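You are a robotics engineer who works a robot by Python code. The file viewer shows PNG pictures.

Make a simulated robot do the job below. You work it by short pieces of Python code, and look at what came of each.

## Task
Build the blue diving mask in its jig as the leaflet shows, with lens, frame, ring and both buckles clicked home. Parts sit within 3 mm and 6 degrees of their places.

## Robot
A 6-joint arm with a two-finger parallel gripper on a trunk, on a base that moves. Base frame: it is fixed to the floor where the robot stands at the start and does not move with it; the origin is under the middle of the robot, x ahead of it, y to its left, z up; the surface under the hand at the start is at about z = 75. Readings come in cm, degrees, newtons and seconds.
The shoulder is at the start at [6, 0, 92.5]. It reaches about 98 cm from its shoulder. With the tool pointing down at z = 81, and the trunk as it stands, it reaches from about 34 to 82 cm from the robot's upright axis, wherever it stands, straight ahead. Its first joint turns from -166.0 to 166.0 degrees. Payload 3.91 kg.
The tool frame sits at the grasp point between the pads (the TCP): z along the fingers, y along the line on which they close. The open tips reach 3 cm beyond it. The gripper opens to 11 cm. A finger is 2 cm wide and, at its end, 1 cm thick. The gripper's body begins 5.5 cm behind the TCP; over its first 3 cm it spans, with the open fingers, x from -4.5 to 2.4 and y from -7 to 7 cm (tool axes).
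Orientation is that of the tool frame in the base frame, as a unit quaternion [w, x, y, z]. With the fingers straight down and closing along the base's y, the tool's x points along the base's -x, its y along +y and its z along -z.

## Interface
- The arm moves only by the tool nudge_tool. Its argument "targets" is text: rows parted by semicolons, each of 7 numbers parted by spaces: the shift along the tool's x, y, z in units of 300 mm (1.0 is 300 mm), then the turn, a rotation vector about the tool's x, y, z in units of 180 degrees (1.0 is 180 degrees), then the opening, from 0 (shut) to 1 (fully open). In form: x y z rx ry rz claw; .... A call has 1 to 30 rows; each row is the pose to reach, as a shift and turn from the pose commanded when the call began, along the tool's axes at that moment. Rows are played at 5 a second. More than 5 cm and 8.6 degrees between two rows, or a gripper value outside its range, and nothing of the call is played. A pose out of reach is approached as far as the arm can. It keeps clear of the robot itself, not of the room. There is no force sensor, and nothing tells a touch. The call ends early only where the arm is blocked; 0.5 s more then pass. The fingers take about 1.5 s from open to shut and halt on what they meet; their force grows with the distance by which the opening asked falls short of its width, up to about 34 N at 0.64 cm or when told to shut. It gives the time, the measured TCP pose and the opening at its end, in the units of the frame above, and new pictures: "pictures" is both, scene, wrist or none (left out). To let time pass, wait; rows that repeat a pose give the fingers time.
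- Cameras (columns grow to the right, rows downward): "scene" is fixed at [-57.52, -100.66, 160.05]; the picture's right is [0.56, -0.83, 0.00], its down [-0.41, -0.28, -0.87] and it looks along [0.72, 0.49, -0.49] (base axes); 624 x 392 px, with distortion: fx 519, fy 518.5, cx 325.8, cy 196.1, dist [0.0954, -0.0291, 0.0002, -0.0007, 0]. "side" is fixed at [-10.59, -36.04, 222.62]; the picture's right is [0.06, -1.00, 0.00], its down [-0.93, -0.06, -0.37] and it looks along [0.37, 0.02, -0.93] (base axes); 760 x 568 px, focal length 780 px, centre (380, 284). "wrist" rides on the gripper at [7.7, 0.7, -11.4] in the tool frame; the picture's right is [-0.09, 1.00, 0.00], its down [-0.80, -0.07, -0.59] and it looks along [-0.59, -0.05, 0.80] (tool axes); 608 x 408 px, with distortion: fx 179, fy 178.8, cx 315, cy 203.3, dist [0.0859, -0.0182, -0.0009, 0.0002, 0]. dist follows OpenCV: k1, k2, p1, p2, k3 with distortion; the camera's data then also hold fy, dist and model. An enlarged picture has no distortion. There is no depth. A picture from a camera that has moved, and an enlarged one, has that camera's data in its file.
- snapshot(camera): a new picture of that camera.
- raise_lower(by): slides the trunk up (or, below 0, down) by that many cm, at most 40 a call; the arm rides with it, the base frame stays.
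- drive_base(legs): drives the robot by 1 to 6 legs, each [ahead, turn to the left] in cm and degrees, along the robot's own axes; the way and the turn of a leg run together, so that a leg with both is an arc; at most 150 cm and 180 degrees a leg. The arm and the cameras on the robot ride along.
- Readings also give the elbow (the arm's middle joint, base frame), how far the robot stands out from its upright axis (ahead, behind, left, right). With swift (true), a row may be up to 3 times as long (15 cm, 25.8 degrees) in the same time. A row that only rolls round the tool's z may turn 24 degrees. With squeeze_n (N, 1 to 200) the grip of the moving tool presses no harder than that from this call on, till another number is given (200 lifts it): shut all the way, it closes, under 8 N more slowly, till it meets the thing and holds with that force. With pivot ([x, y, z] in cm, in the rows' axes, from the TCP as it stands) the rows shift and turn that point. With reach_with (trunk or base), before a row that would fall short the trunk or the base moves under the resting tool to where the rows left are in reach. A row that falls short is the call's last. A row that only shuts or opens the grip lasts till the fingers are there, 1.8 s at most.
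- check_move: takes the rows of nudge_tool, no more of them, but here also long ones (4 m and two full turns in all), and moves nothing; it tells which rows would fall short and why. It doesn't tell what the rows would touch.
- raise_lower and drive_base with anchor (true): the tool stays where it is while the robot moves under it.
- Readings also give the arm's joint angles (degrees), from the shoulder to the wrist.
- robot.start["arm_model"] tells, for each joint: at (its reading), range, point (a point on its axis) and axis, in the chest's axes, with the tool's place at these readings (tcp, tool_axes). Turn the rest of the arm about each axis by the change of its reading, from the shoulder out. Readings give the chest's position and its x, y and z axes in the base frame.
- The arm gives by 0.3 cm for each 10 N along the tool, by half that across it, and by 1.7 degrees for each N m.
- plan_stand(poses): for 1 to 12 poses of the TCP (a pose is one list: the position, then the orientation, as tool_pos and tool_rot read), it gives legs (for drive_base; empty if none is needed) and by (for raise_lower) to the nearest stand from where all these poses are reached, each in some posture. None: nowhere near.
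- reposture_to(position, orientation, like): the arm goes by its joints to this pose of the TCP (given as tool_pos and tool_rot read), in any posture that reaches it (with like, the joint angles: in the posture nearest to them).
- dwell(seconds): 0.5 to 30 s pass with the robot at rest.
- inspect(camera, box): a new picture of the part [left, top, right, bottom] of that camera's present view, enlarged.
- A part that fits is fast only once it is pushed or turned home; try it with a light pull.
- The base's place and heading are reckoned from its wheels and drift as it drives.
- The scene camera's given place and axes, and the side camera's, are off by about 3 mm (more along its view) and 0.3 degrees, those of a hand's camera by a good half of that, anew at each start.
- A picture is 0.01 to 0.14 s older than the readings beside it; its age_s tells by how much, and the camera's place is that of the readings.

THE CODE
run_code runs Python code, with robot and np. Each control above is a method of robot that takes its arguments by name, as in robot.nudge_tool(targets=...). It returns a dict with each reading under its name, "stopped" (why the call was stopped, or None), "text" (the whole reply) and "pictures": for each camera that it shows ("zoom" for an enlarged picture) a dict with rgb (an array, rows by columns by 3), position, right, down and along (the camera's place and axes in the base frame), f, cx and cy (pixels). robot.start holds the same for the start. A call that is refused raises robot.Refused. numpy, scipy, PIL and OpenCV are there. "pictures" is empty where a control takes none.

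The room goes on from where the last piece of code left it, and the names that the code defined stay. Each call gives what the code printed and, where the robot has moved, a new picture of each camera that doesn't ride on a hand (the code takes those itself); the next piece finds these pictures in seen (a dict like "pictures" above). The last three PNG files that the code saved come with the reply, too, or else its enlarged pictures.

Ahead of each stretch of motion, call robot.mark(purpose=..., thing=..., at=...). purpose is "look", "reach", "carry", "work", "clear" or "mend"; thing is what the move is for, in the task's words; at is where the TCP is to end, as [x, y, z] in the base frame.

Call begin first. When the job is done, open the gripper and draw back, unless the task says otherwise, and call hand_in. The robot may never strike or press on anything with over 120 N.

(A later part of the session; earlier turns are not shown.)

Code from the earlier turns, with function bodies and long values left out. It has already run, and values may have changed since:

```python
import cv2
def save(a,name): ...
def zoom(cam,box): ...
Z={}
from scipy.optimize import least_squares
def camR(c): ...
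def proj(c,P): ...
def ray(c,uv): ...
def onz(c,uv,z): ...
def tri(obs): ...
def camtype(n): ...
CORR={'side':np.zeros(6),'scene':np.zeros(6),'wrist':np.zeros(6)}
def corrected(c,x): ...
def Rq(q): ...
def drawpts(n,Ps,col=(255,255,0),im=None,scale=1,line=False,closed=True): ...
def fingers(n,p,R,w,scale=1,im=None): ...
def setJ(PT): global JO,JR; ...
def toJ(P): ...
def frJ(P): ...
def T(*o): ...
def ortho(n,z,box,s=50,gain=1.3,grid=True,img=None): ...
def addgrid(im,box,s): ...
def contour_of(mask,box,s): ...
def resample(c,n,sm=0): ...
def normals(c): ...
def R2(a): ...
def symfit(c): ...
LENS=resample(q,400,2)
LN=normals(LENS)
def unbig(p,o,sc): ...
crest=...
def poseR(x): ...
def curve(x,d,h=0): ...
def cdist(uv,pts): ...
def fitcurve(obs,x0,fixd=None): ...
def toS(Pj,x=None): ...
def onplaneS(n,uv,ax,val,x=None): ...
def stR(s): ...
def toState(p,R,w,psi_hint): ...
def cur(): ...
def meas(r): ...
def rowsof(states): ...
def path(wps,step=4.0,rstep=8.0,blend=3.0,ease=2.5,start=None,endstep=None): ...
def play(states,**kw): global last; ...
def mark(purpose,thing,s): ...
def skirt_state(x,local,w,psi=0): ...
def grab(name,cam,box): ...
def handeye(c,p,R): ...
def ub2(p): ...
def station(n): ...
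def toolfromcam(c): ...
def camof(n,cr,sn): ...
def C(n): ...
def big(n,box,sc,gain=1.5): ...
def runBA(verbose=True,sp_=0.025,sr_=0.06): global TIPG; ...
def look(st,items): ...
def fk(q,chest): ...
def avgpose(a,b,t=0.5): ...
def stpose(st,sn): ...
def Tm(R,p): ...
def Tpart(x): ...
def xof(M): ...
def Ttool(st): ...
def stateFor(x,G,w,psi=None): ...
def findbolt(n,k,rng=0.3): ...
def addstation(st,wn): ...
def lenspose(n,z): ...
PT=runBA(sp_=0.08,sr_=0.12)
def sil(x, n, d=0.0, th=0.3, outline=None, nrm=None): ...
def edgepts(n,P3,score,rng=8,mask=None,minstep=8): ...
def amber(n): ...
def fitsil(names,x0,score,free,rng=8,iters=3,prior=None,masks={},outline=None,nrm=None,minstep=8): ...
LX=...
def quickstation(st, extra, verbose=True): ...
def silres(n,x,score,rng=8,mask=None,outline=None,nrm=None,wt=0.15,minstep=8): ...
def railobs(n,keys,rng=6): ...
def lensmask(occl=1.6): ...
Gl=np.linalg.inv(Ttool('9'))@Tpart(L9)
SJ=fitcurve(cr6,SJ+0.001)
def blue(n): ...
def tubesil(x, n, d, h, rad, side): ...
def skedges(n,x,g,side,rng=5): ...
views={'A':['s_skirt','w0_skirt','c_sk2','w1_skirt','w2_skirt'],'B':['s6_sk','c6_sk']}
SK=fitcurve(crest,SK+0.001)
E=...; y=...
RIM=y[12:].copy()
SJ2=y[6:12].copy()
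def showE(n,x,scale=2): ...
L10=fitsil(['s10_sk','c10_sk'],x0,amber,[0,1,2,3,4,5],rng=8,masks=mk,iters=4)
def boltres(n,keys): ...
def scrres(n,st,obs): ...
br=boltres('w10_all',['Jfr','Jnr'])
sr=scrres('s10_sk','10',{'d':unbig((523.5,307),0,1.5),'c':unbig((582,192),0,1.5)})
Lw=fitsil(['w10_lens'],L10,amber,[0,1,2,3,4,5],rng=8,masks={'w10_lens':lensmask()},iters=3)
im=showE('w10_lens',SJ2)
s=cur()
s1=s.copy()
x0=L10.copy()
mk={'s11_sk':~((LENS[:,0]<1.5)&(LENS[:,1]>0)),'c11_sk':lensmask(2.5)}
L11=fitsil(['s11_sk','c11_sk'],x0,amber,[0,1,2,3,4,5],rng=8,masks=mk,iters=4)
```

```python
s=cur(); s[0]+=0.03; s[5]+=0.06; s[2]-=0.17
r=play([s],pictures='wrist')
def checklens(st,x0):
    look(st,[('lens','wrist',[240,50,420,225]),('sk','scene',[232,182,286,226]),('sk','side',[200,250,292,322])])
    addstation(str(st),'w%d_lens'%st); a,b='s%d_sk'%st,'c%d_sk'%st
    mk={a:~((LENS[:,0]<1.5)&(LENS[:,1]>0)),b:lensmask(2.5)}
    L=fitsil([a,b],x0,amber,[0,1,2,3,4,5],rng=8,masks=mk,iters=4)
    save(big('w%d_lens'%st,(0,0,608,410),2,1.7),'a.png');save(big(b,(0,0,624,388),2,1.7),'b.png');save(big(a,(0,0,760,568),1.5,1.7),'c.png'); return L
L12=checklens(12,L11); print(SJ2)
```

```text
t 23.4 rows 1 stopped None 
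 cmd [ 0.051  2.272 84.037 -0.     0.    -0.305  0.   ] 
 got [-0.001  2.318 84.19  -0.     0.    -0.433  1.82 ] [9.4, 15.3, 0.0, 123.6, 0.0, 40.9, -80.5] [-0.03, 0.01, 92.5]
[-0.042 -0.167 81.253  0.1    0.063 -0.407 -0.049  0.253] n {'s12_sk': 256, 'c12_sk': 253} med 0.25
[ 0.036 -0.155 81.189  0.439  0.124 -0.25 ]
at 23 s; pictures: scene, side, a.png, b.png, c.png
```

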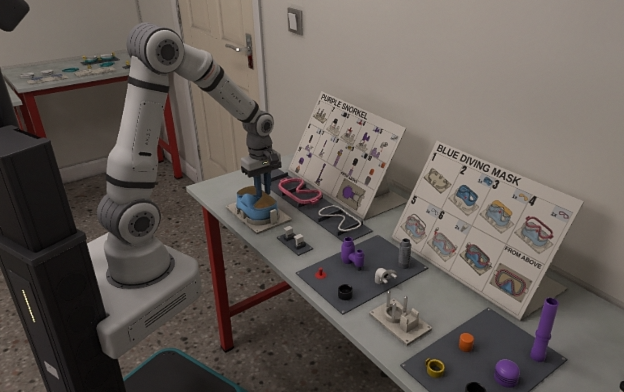

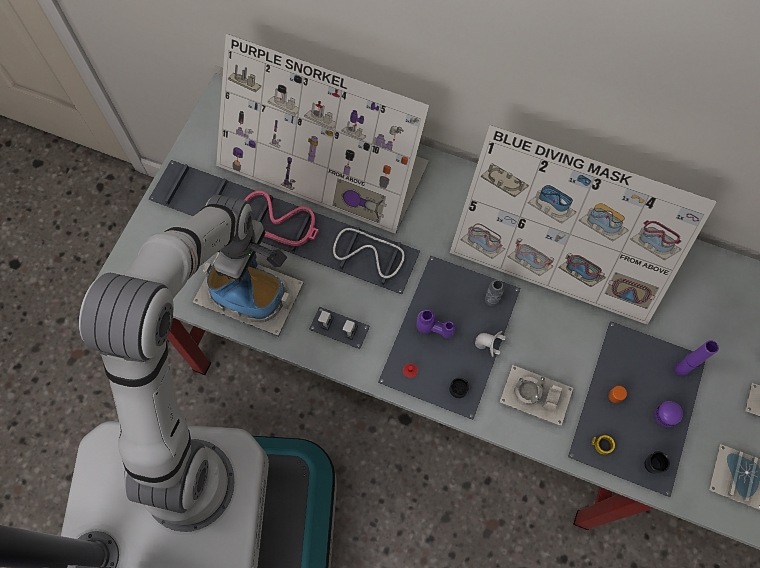

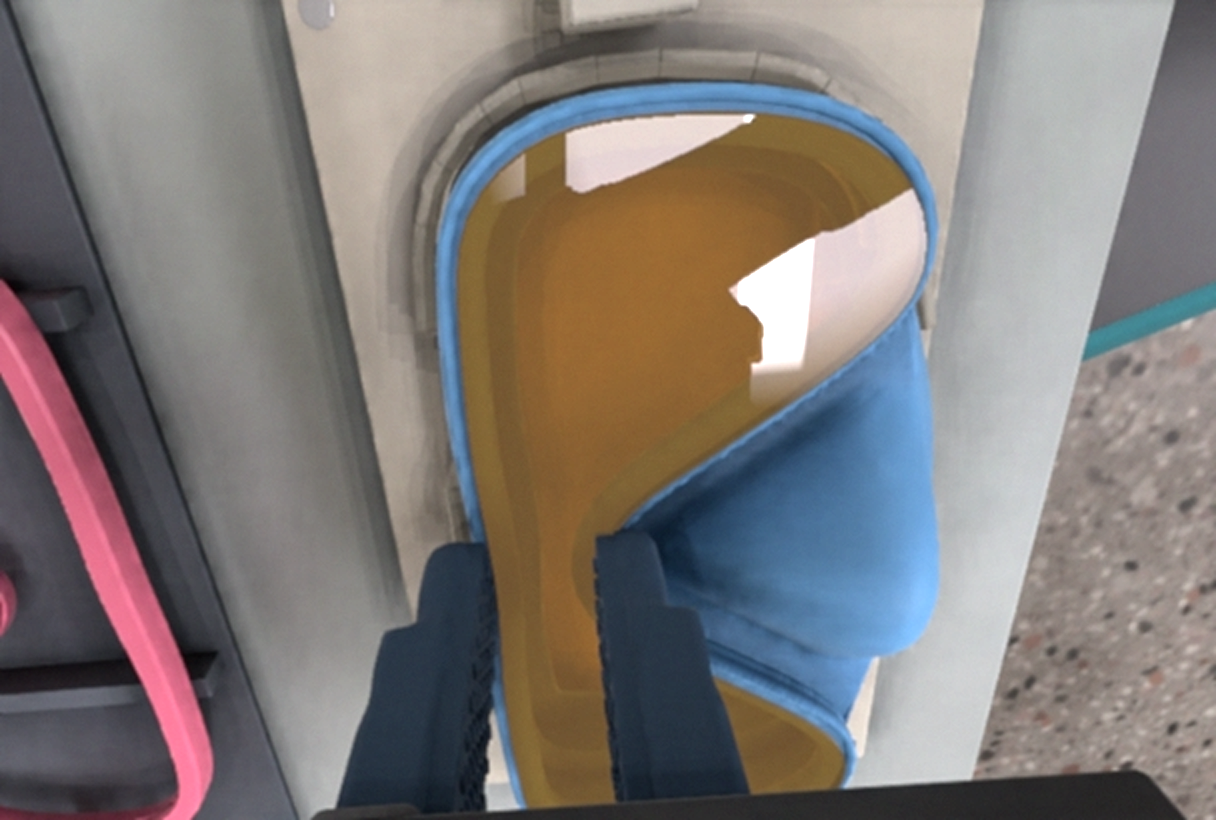

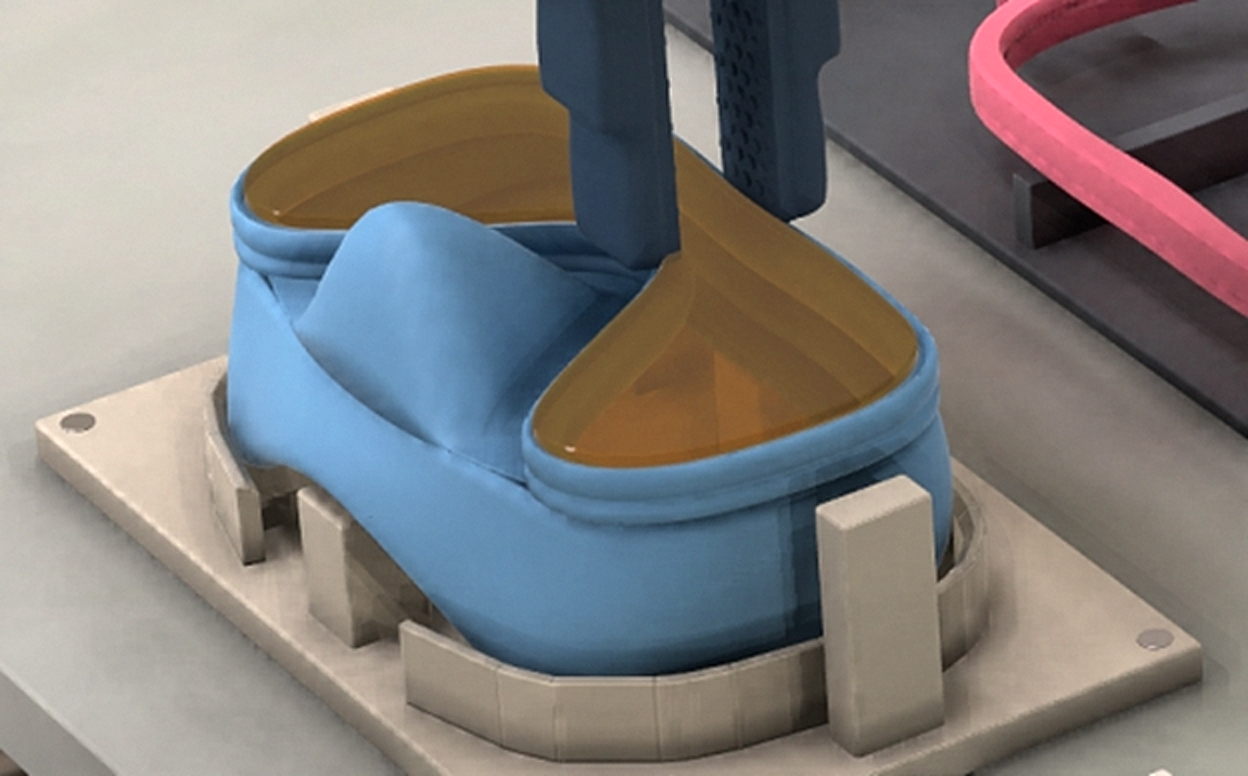

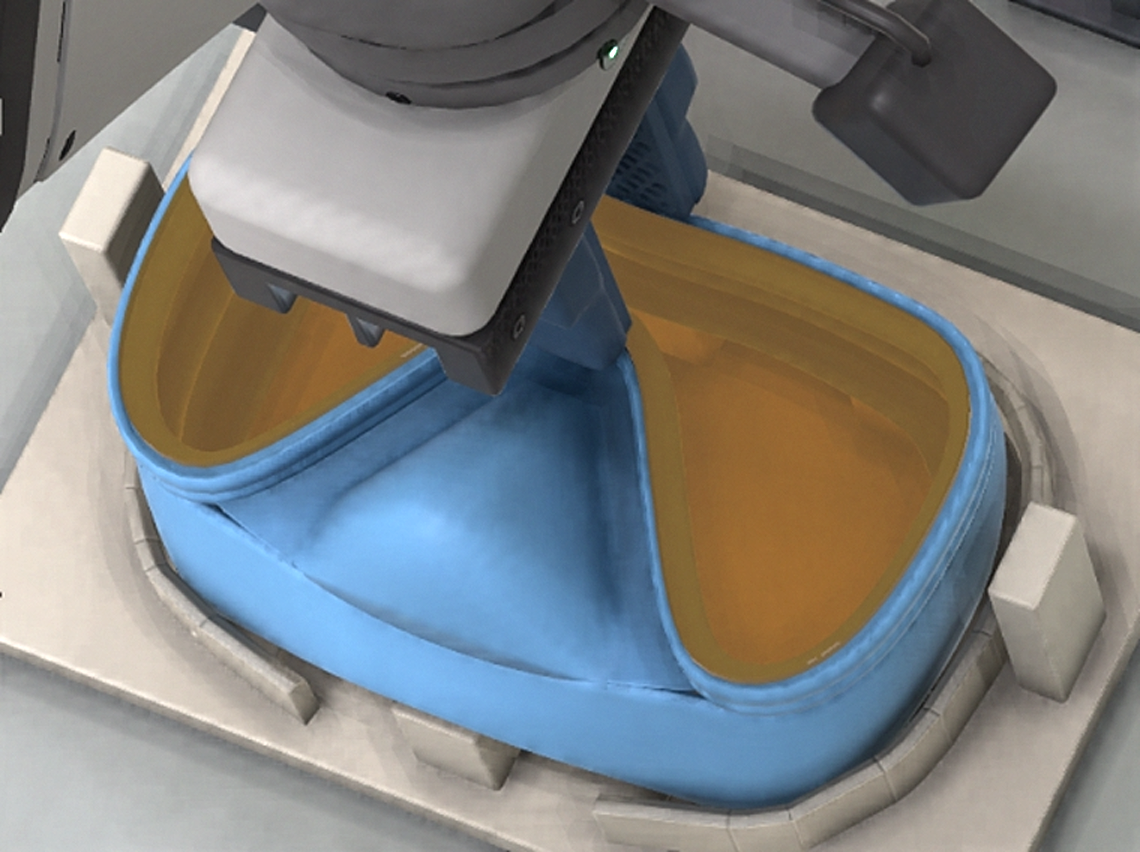

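```python
s=cur(); s[0]+=0.04; s[2]+=0.15
r=play([s],pictures='wrist')
L13=checklens(13,L12); print(SJ2)
```

```text
t 23.9 rows 1 stopped None 
 cmd [ 0.091  2.272 84.187 -0.     0.    -0.305  0.   ] 
 got [ 0.066  2.182 84.21  -0.     0.    -0.433  1.82 ] [9.6, 15.3, 0.0, 123.6, 0.0, 41.0, -80.6] [-0.02, 0.02, 92.49]
[ 0.056 -0.135 81.259  0.058  0.089 -0.413 -0.049  0.253] n {'s13_sk': 256, 'c13_sk': 252} med 0.25
[ 0.036 -0.155 81.189  0.439  0.124 -0.25 ]
at 24 s; pictures: scene, side, a.png, b.png, c.png
```

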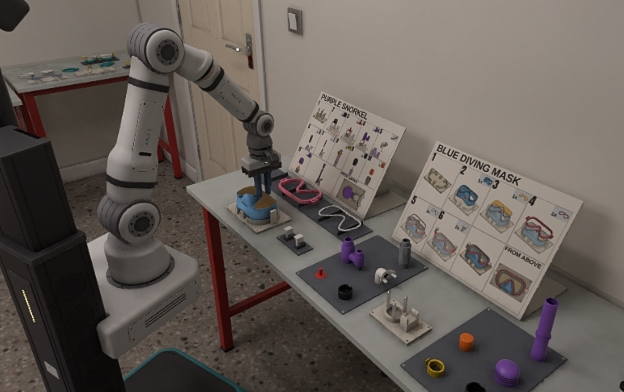

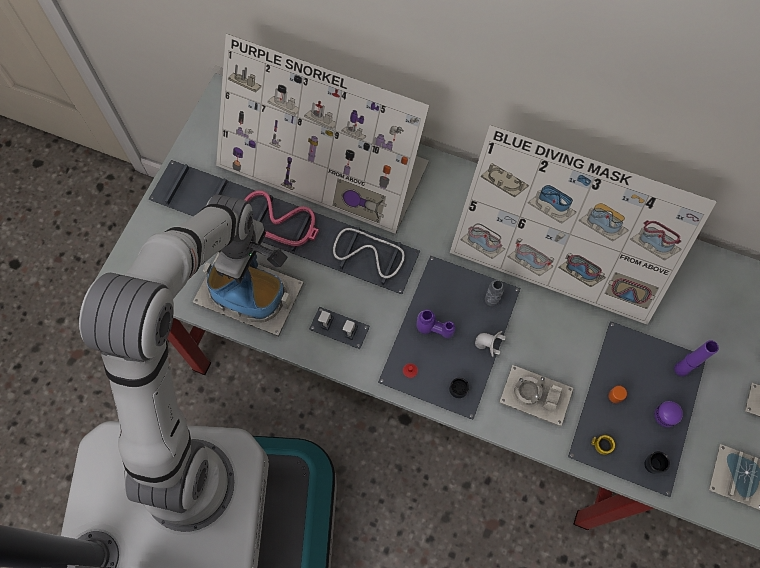

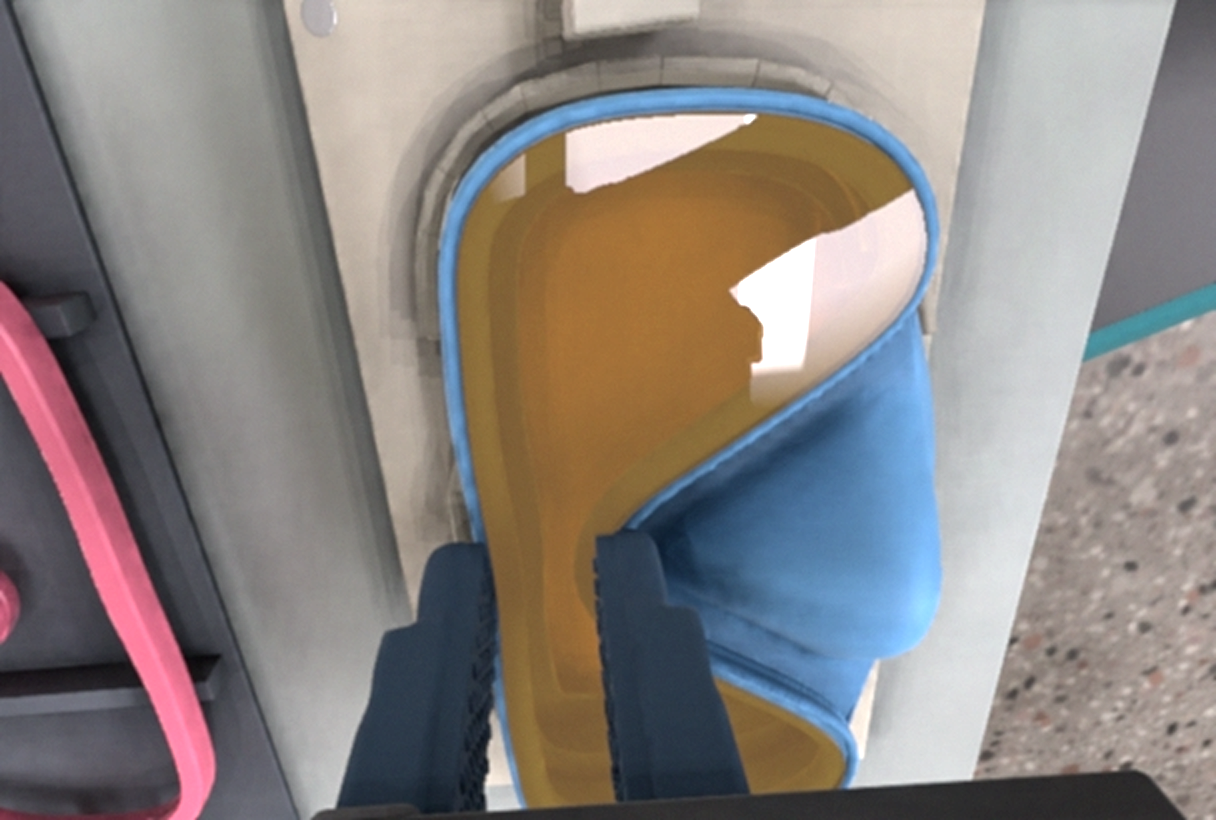

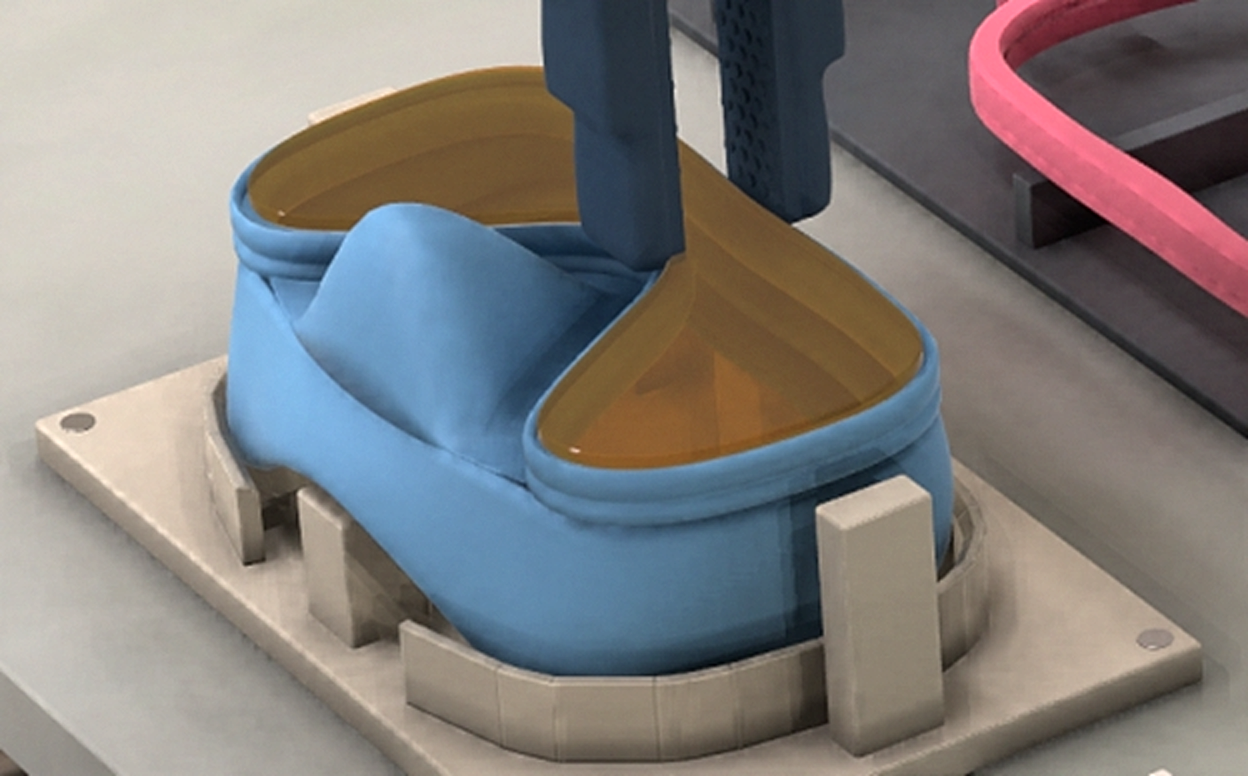

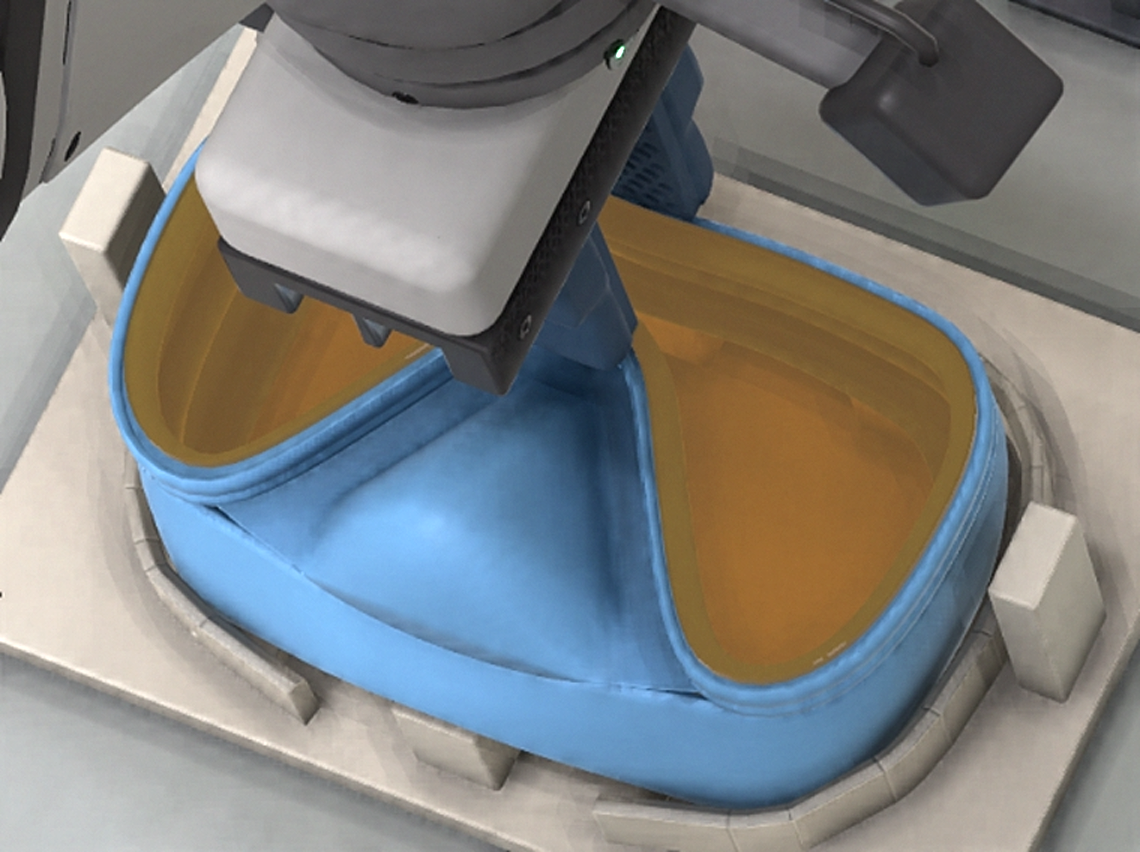

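```python
s=cur(); s[6]=2.6
mark('clear','lens',s+np.array([0,0,0.8,0,0,0,0]))
s1=s.copy(); s1[2]+=0.8
s2=s1.copy(); s2[6]=0; s2[1]=2.24; s2[0]=0.04
r=play([s,s1,s2],pictures='wrist',squeeze_n=200)
L14=checklens(14,L13); print(SJ2)
```

```text
t 25.6 rows 3 stopped None 
 cmd [ 0.04   2.24  84.987 -0.     0.    -0.305  0.   ] 
 got [-0.058  2.362 84.86  -0.     0.    -0.433  0.01 ] [9.5, 14.4, 0.0, 123.3, 0.0, 42.3, -80.5] [-0.02, 0.01, 92.5]
[ 0.067 -0.133 81.272  0.094  0.069 -0.415 -0.049  0.253] n {'s14_sk': 255, 'c14_sk': 270} med 0.25
[ 0.036 -0.155 81.189  0.439  0.124 -0.25 ]
at 26 s; pictures: scene, side, a.png, b.png, c.png
```

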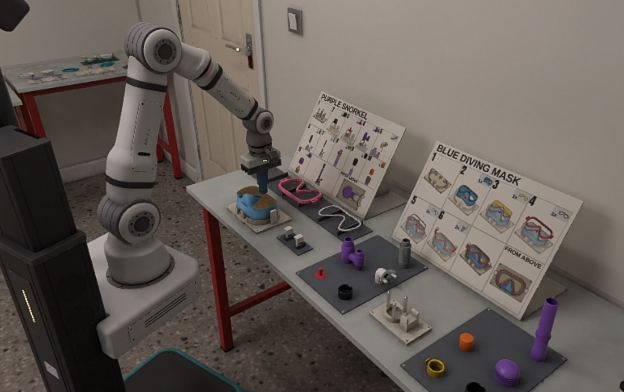

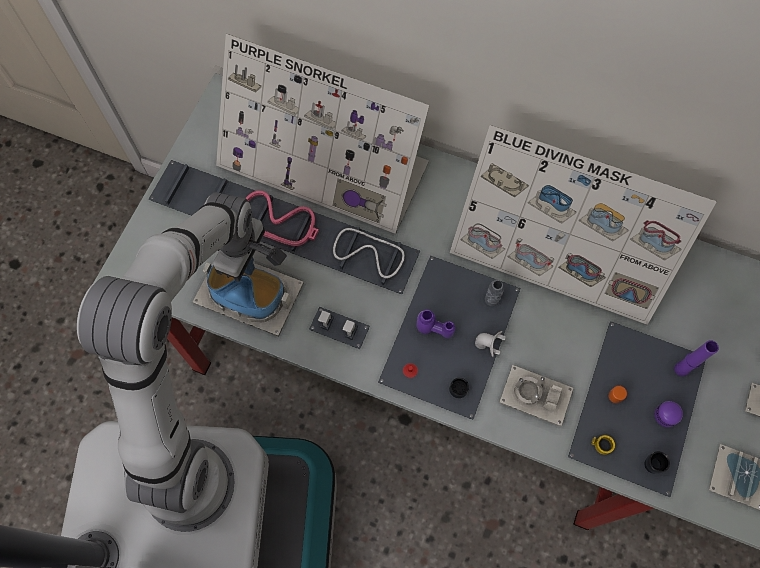

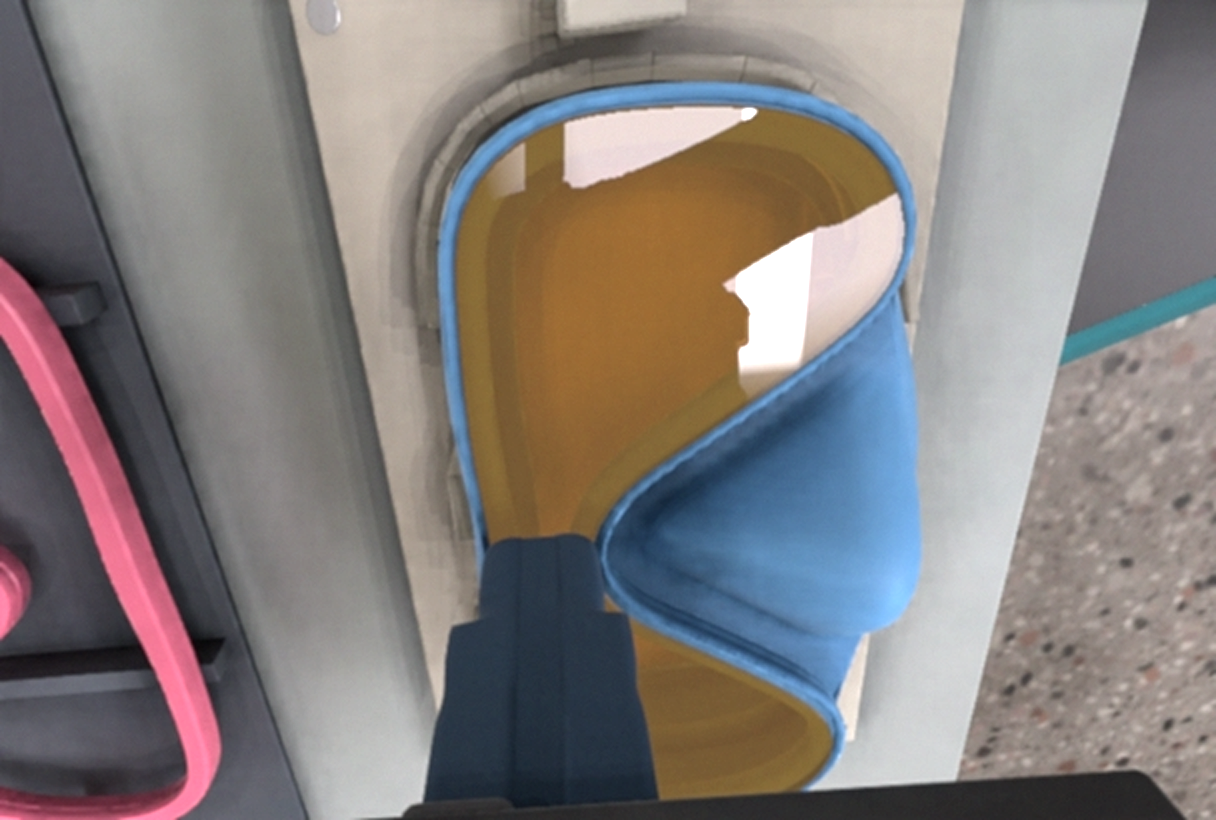

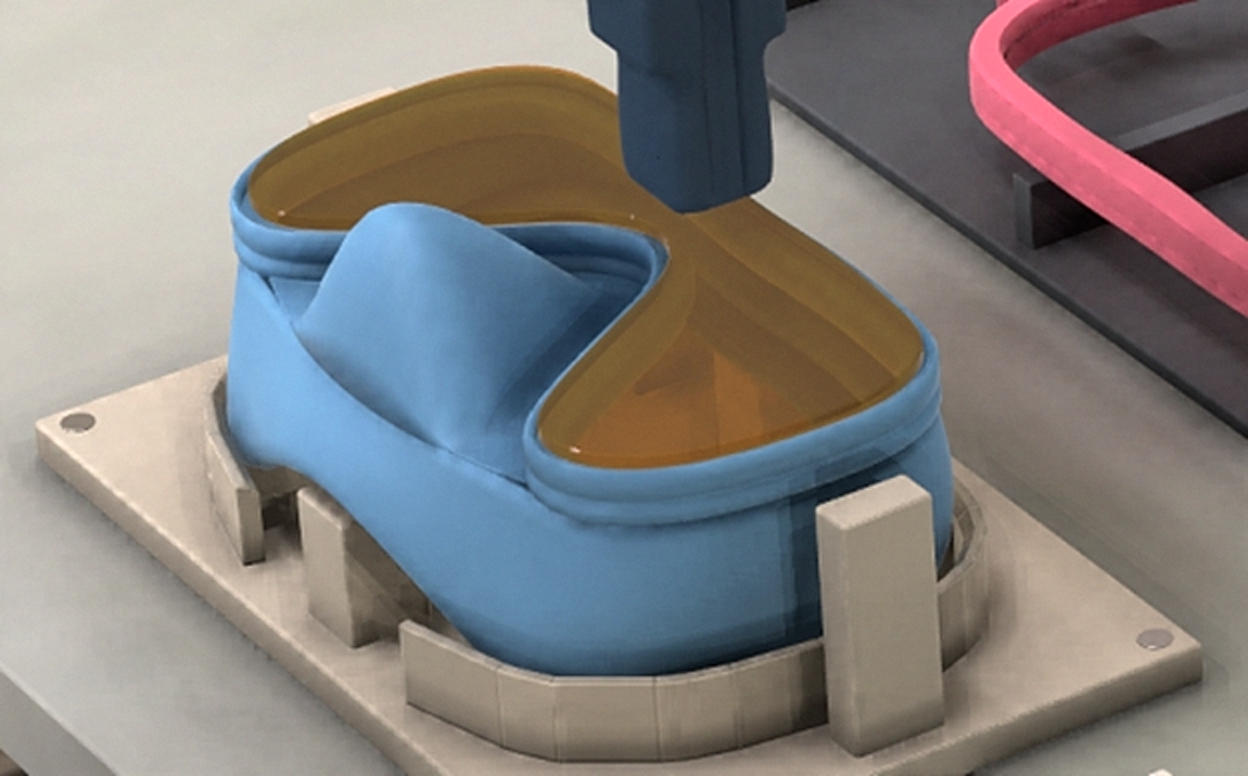

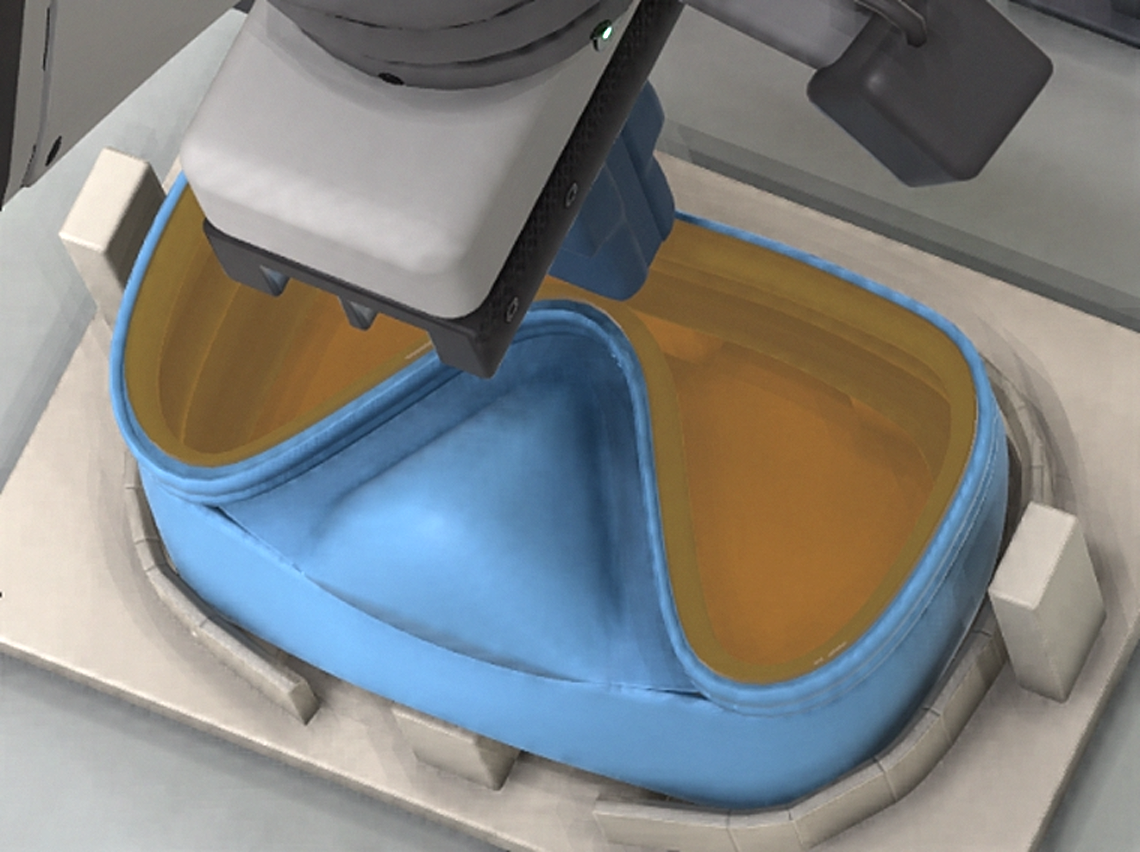

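```python
s=cur(); rows=[]
for z in (84.55,84.25,83.95,83.65,83.45):
    t=s.copy(); t[2]=z; rows.append(t)
mark('work','lens',rows[-1]+np.array([0,0,0.75,0,0,0,0]))
r=play(rows,pictures='wrist')
L15=checklens(15,L14); print(SJ2)
```

```text
t 26.8 rows 5 stopped None 
 cmd [ 0.04   2.24  83.45  -0.     0.    -0.305  0.   ] 
 got [-0.007  2.242 84.42   0.48   0.076 -0.434  0.01 ] [9.5, 15.2, 0.0, 123.8, 0.2, 40.7, -80.6] [-0.11, 0.0, 92.44]
[ 0.058 -0.162 81.179 -0.491 -0.384 -0.449 -0.049  0.253] n {'s15_sk': 254, 'c15_sk': 268} med 0.5
[ 0.036 -0.155 81.189  0.439  0.124 -0.25 ]
at 27 s; pictures: scene, side, a.png, b.png, c.png
```

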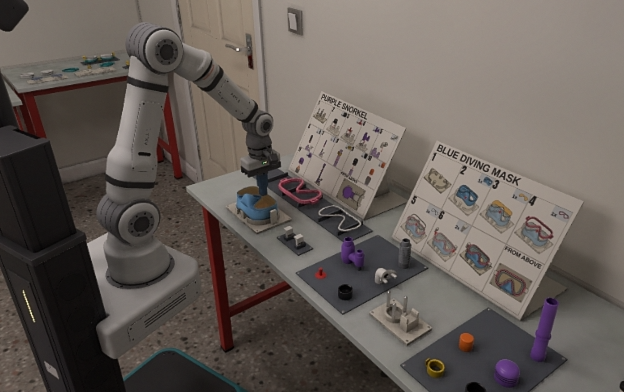

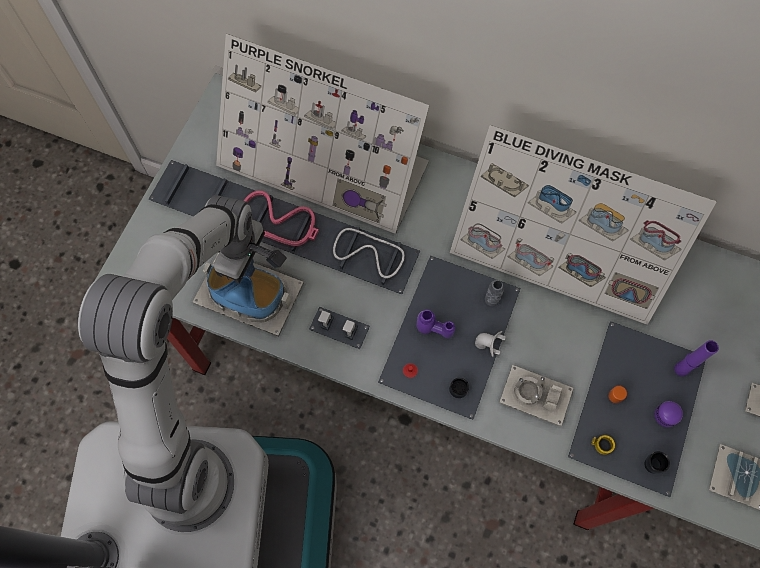

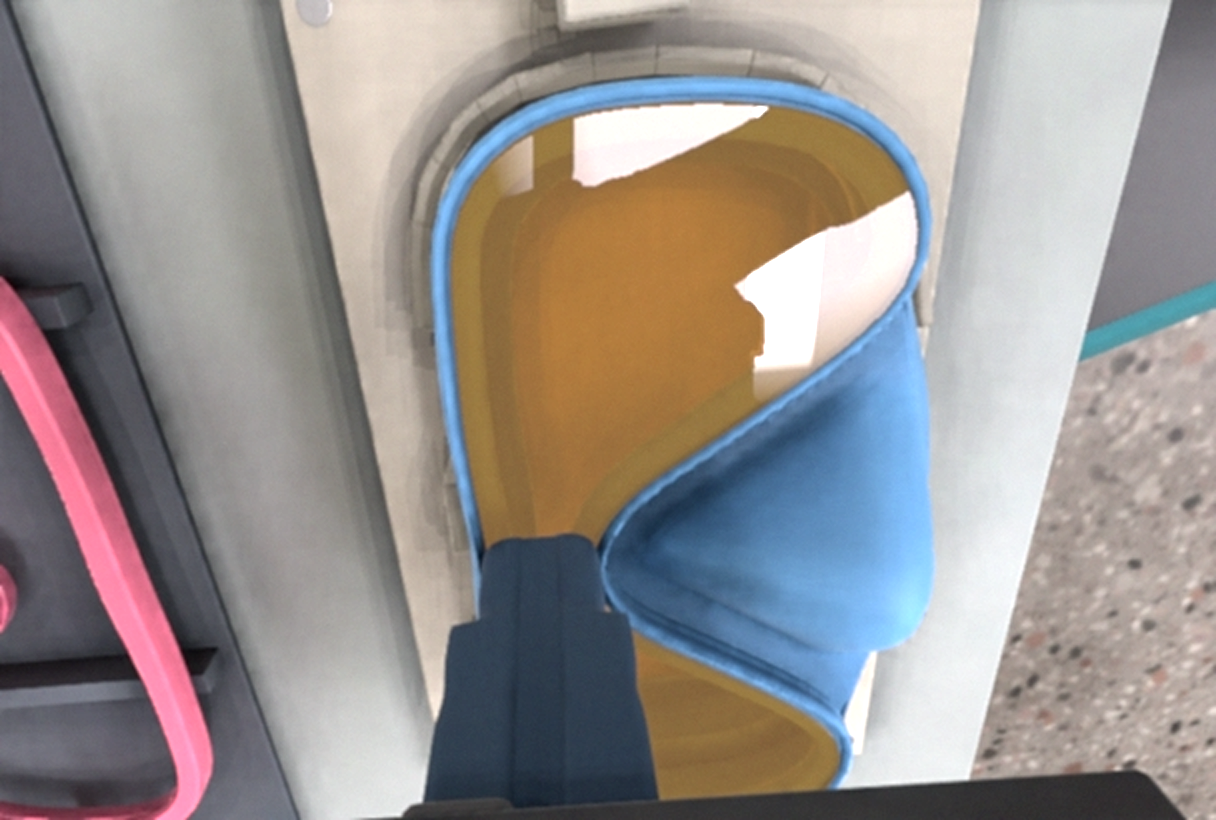

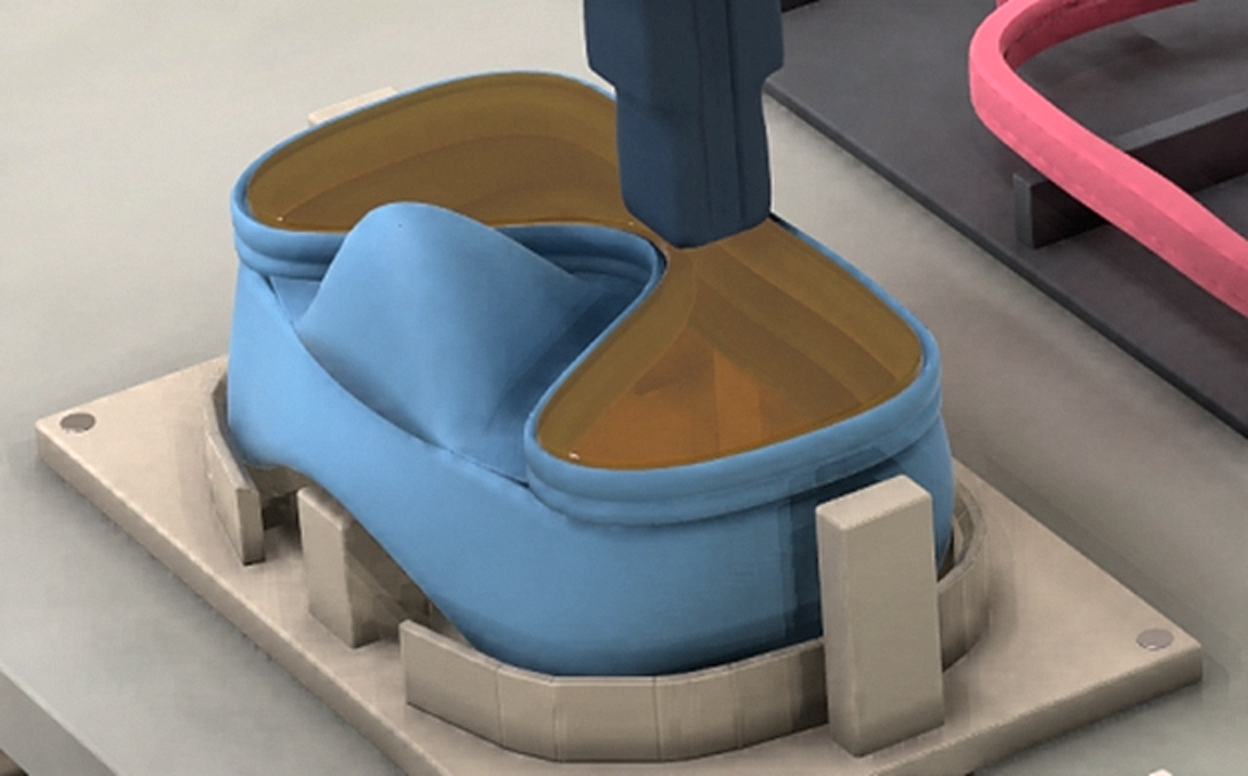

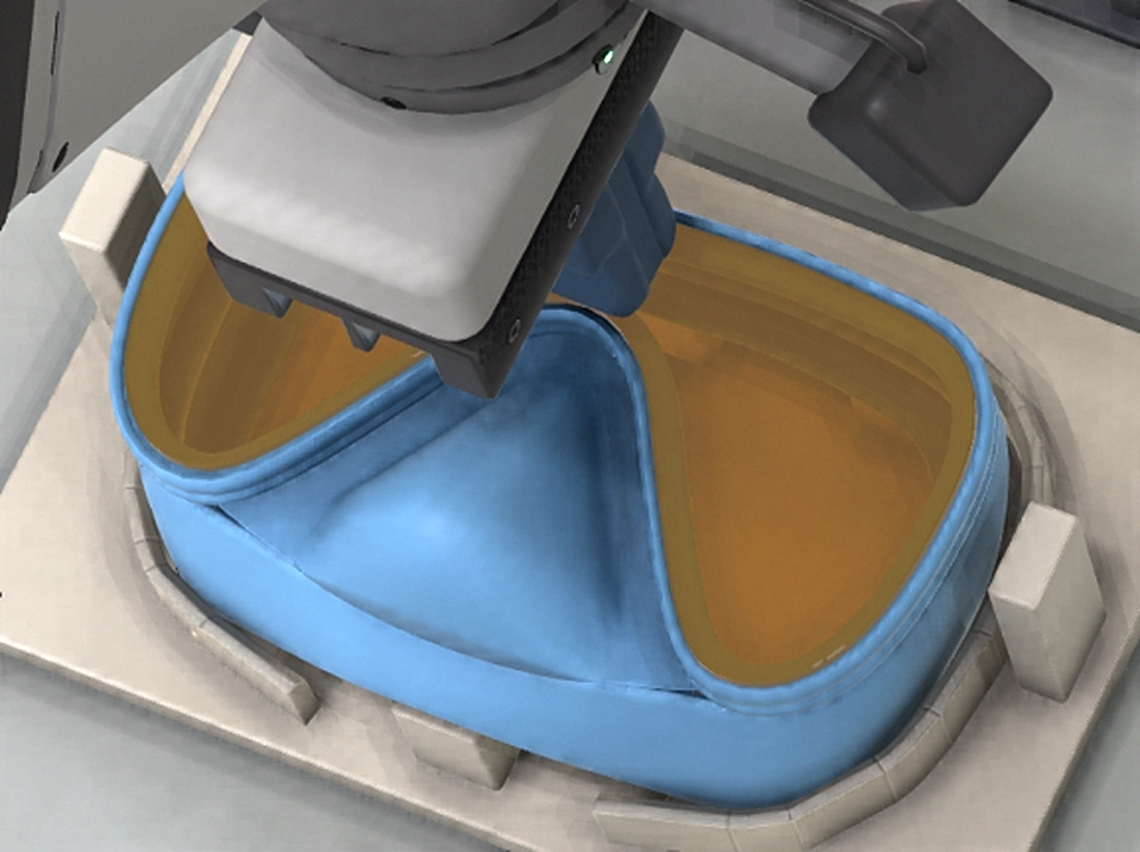

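```python
def pink(n): im=Z[n]['rgb'].astype(float); return 150*(im[...,0]-im[...,1])/(im[...,0]+im[...,1]+20)
def ringsil(x,n,d,th,side):
    cam=toS(toJ(C(n)['position']),x); q=LENS+d*LN
    facing=np.sum((cam[:2]-q)*LN*side,1)>0
    return np.c_[q,np.where(facing,-th/2,th/2)]@poseR(x).T+x[:3]
def fitring(names,x0,score,free,rng=8,iters=3,masks={},minstep=10,earmask=True,prior=None,ret=False):
    x=np.array(x0,float) # pose6, dout, thout, din, thin
    for it in range(iters):
        E={}
        for n in names:
            sc=score(n)
            for side,o in ((1,6),(-1,8)):
                m=np.ones(len(LENS),bool) if n not in masks else masks[n].copy()
                if earmask and side>0: m&=~((np.abs(LENS[:,0])>6.5)&(LENS[:,1]>-1.5)&(LENS[:,1]<2.4))
                E[n,side]=edgepts(n,ringsil(x,n,x[o],x[o+1],side),sc*side,rng if it==0 else max(3,rng/2),m,minstep)[0]
        def f(y):
            xx=x.copy(); xx[free]=x[free]+y
            r=[cdist(proj(C(n),frJ(ringsil(xx,n,xx[o],xx[o+1],side))),E[n,side]) for n in names for side,o in ((1,6),(-1,8)) if len(E[n,side])]
            if prior is not None: r.append(((xx-np.array(x0))/np.array(prior))[free])
            return np.concatenate(r)
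        o_=least_squares(f,np.full(len(free),1e-3),loss='cauchy',f_scale=0.7,x_scale=0.1); x[free]+=o_.x
    print(x,{k:len(v) for k,v in E.items()},'med',np.median(np.abs(o_.fun)).round(2)); return x
def showring(n,x,scale=2,im=None,col=(255,255,0)):
    for side,o in ((1,6),(-1,8)): im=drawpts(n,frJ(ringsil(x,n,x[o],x[o+1],side)),line=True,scale=scale,im=im,col=col)
    return im
FX=fitring(['s_frame','w0_frame','c_frame'],[-1.15,16.65,77.27,0,0,180,0.85,0.85,0.33,0.95],pink,[0,1,2,5,6,7,8,9])
save(showring('s_frame',FX,1.5),'a.png');save(showring('c_frame',FX),'b.png')
def white(n): im=Z[n]['rgb'].astype(float); return im.mean(-1)
RX=fitring(['s_ring','w0_ring','c_frame'],[19.45,16.65,76.88,0,0,-1.3,0.17,0.2,-0.18,0.2],white,[0,1,2,5,6,7,8,9],earmask=False,rng=6)
save(showring('s_ring',RX,1.5),'c.png')
```

```text
[ -1.133  16.538  77.393   0.      0.    179.917   0.965   1.049   0.283   1.057] {('s_frame', 1): 311, ('s_frame', -1): 386, ('w0_frame', 1): 228, ('w0_frame', -1): 314, ('c_frame', 1): 300, ('c_frame', -1): 364} med 0.5
[19.445 16.555 77.117  0.     0.    -1.598  0.21  -0.007 -0.201  0.025] {('s_ring', 1): 379, ('s_ring', -1): 384, ('w0_ring', 1): 400, ('w0_ring', -1): 400, ('c_frame', 1): 397, ('c_frame', -1): 400} med 0.25
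at 27 s; pictures: a.png, b.png, c.png
```

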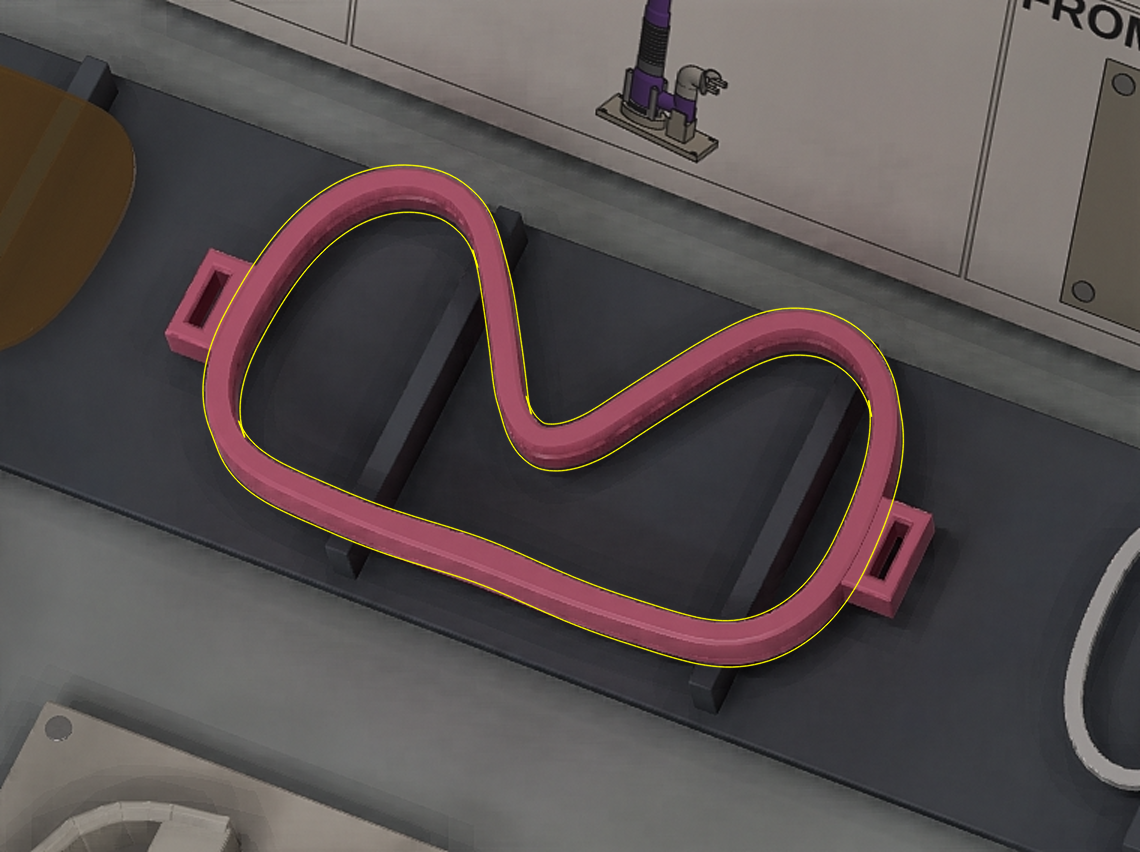

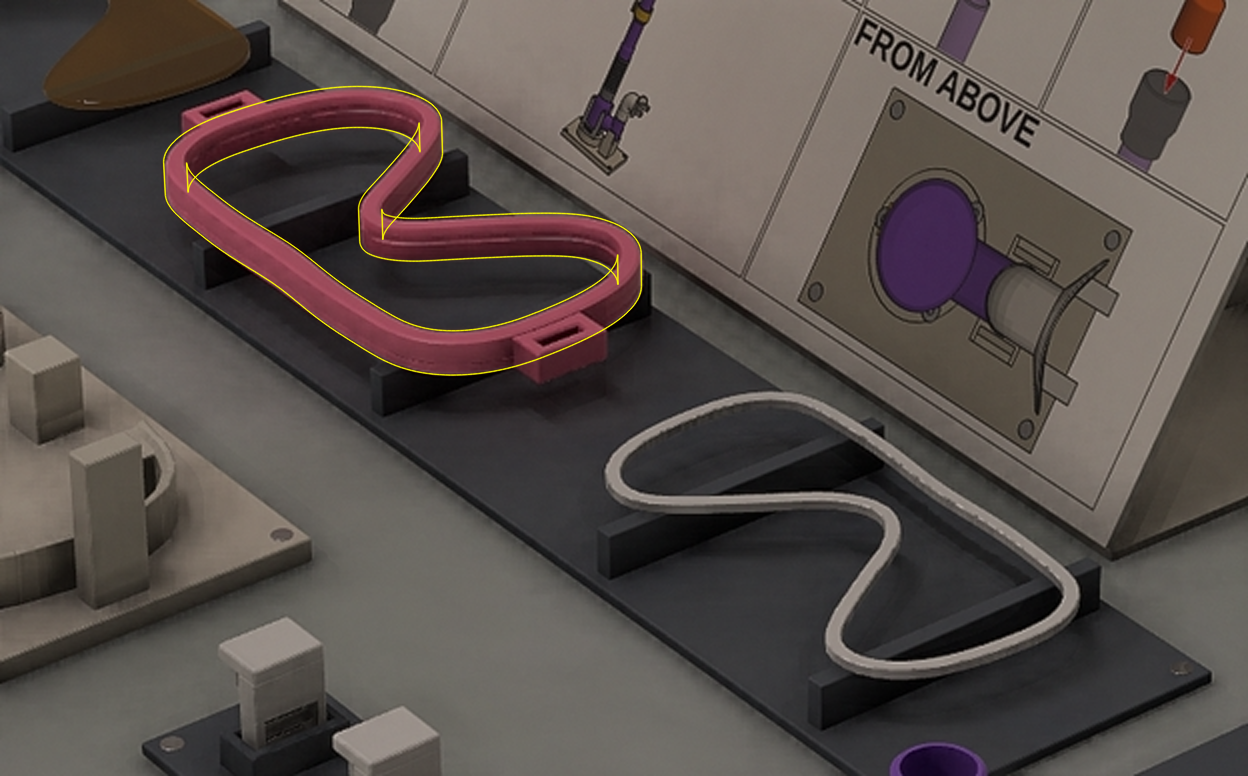

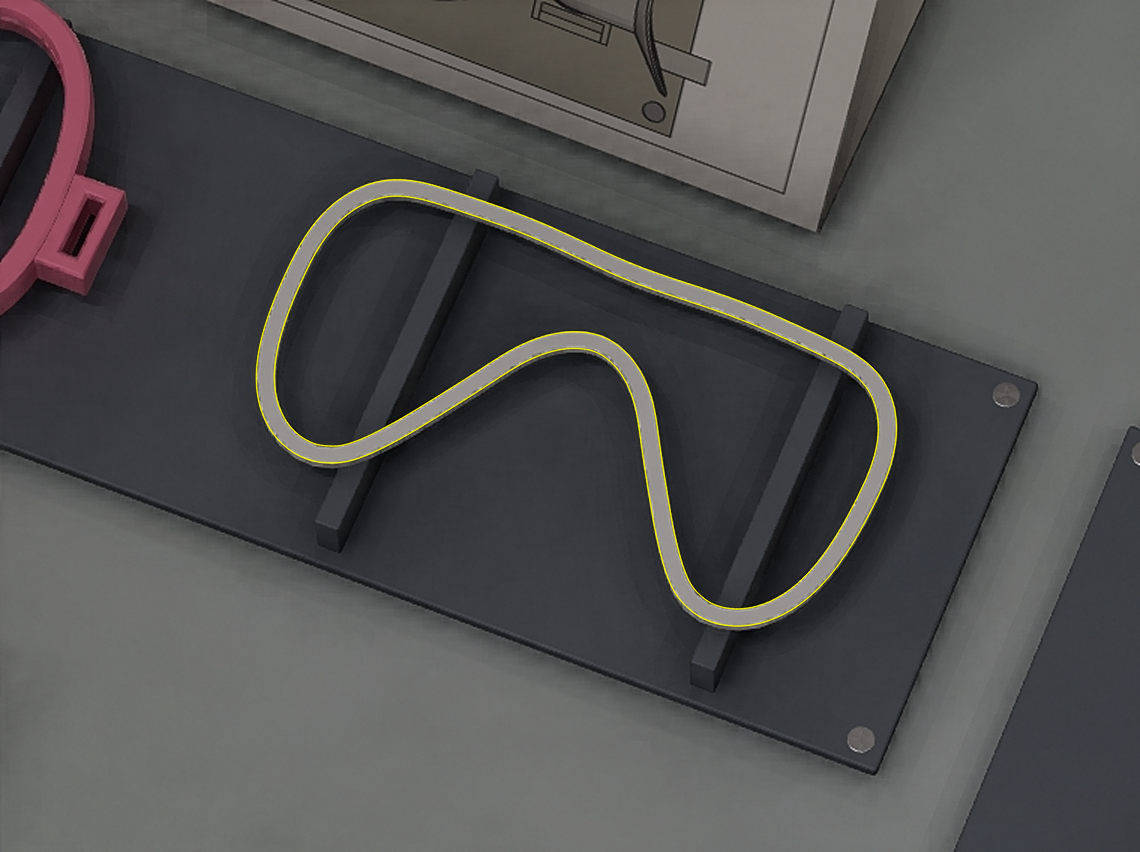

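```python
def pink(n): im=Z[n]['rgb'].astype(float); return im[...,0]-im[...,1]
DOUT=np.zeros(len(LENS))
def ringsil(x,n,d,th,side,dout=None):
    dd=d+(DOUT if (side>0 and th>0.6) else 0*DOUT)
    cam=toS(toJ(C(n)['position']),x); q=LENS+dd[:,None]*LN
    facing=np.sum((cam[:2]-q)*LN*side,1)>0
    return np.c_[q,np.where(facing,-th/2,th/2)]@poseR(x).T+x[:3]
def offsets(n,x,side,score,rng=8):
    o=6 if side>0 else 8
    P=ringsil(x,n,x[o],x[o+1],side); E,idx=edgepts(n,P,score(n)*side,rng,None,8)
    out=np.full(len(LENS),np.nan); Pl=toS(P,x)
    for e,i in zip(E,idx):
        q=onplaneS(n,[e],2,Pl[i,2],x)[0]; out[i]=(q-Pl[i])[:2]@LN[i]
    return out
names=['s_frame','w0_frame','c_frame']
FX=fitring(names,FX,pink,[0,1,2,5,6,7,8,9])
import matplotlib; matplotlib.use('Agg'); import matplotlib.pyplot as plt
fig,ax=plt.subplots(3,1,figsize=(12,9))
for n in names:
    ax[0].plot(offsets(n,FX,1,pink),'.',label=n); ax[1].plot(offsets(n,FX,-1,pink),'.')
ax[2].plot(LENS); ax[0].legend(); ax[0].set_ylim(-.3,.3); ax[1].set_ylim(-.3,.3)
for a in ax: a.grid()
plt.savefig('a.png')
```

```text
[ -1.141  16.552  77.357   0.      0.    179.954   0.926   1.001   0.329   1.023] {('s_frame', 1): 311, ('s_frame', -1): 388, ('w0_frame', 1): 249, ('w0_frame', -1): 315, ('c_frame', 1): 307, ('c_frame', -1): 379} med 0.25
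Traceback (most recent call last):
  File "code52", line 17, in <module>
    import matplotlib; matplotlib.use('Agg'); import matplotlib.pyplot as plt
    ^^^^^^^^^^^^^^^^^
ModuleNotFoundError: No module named 'matplotlib'
at 27 s; pictures: none, as the robot has not moved
```

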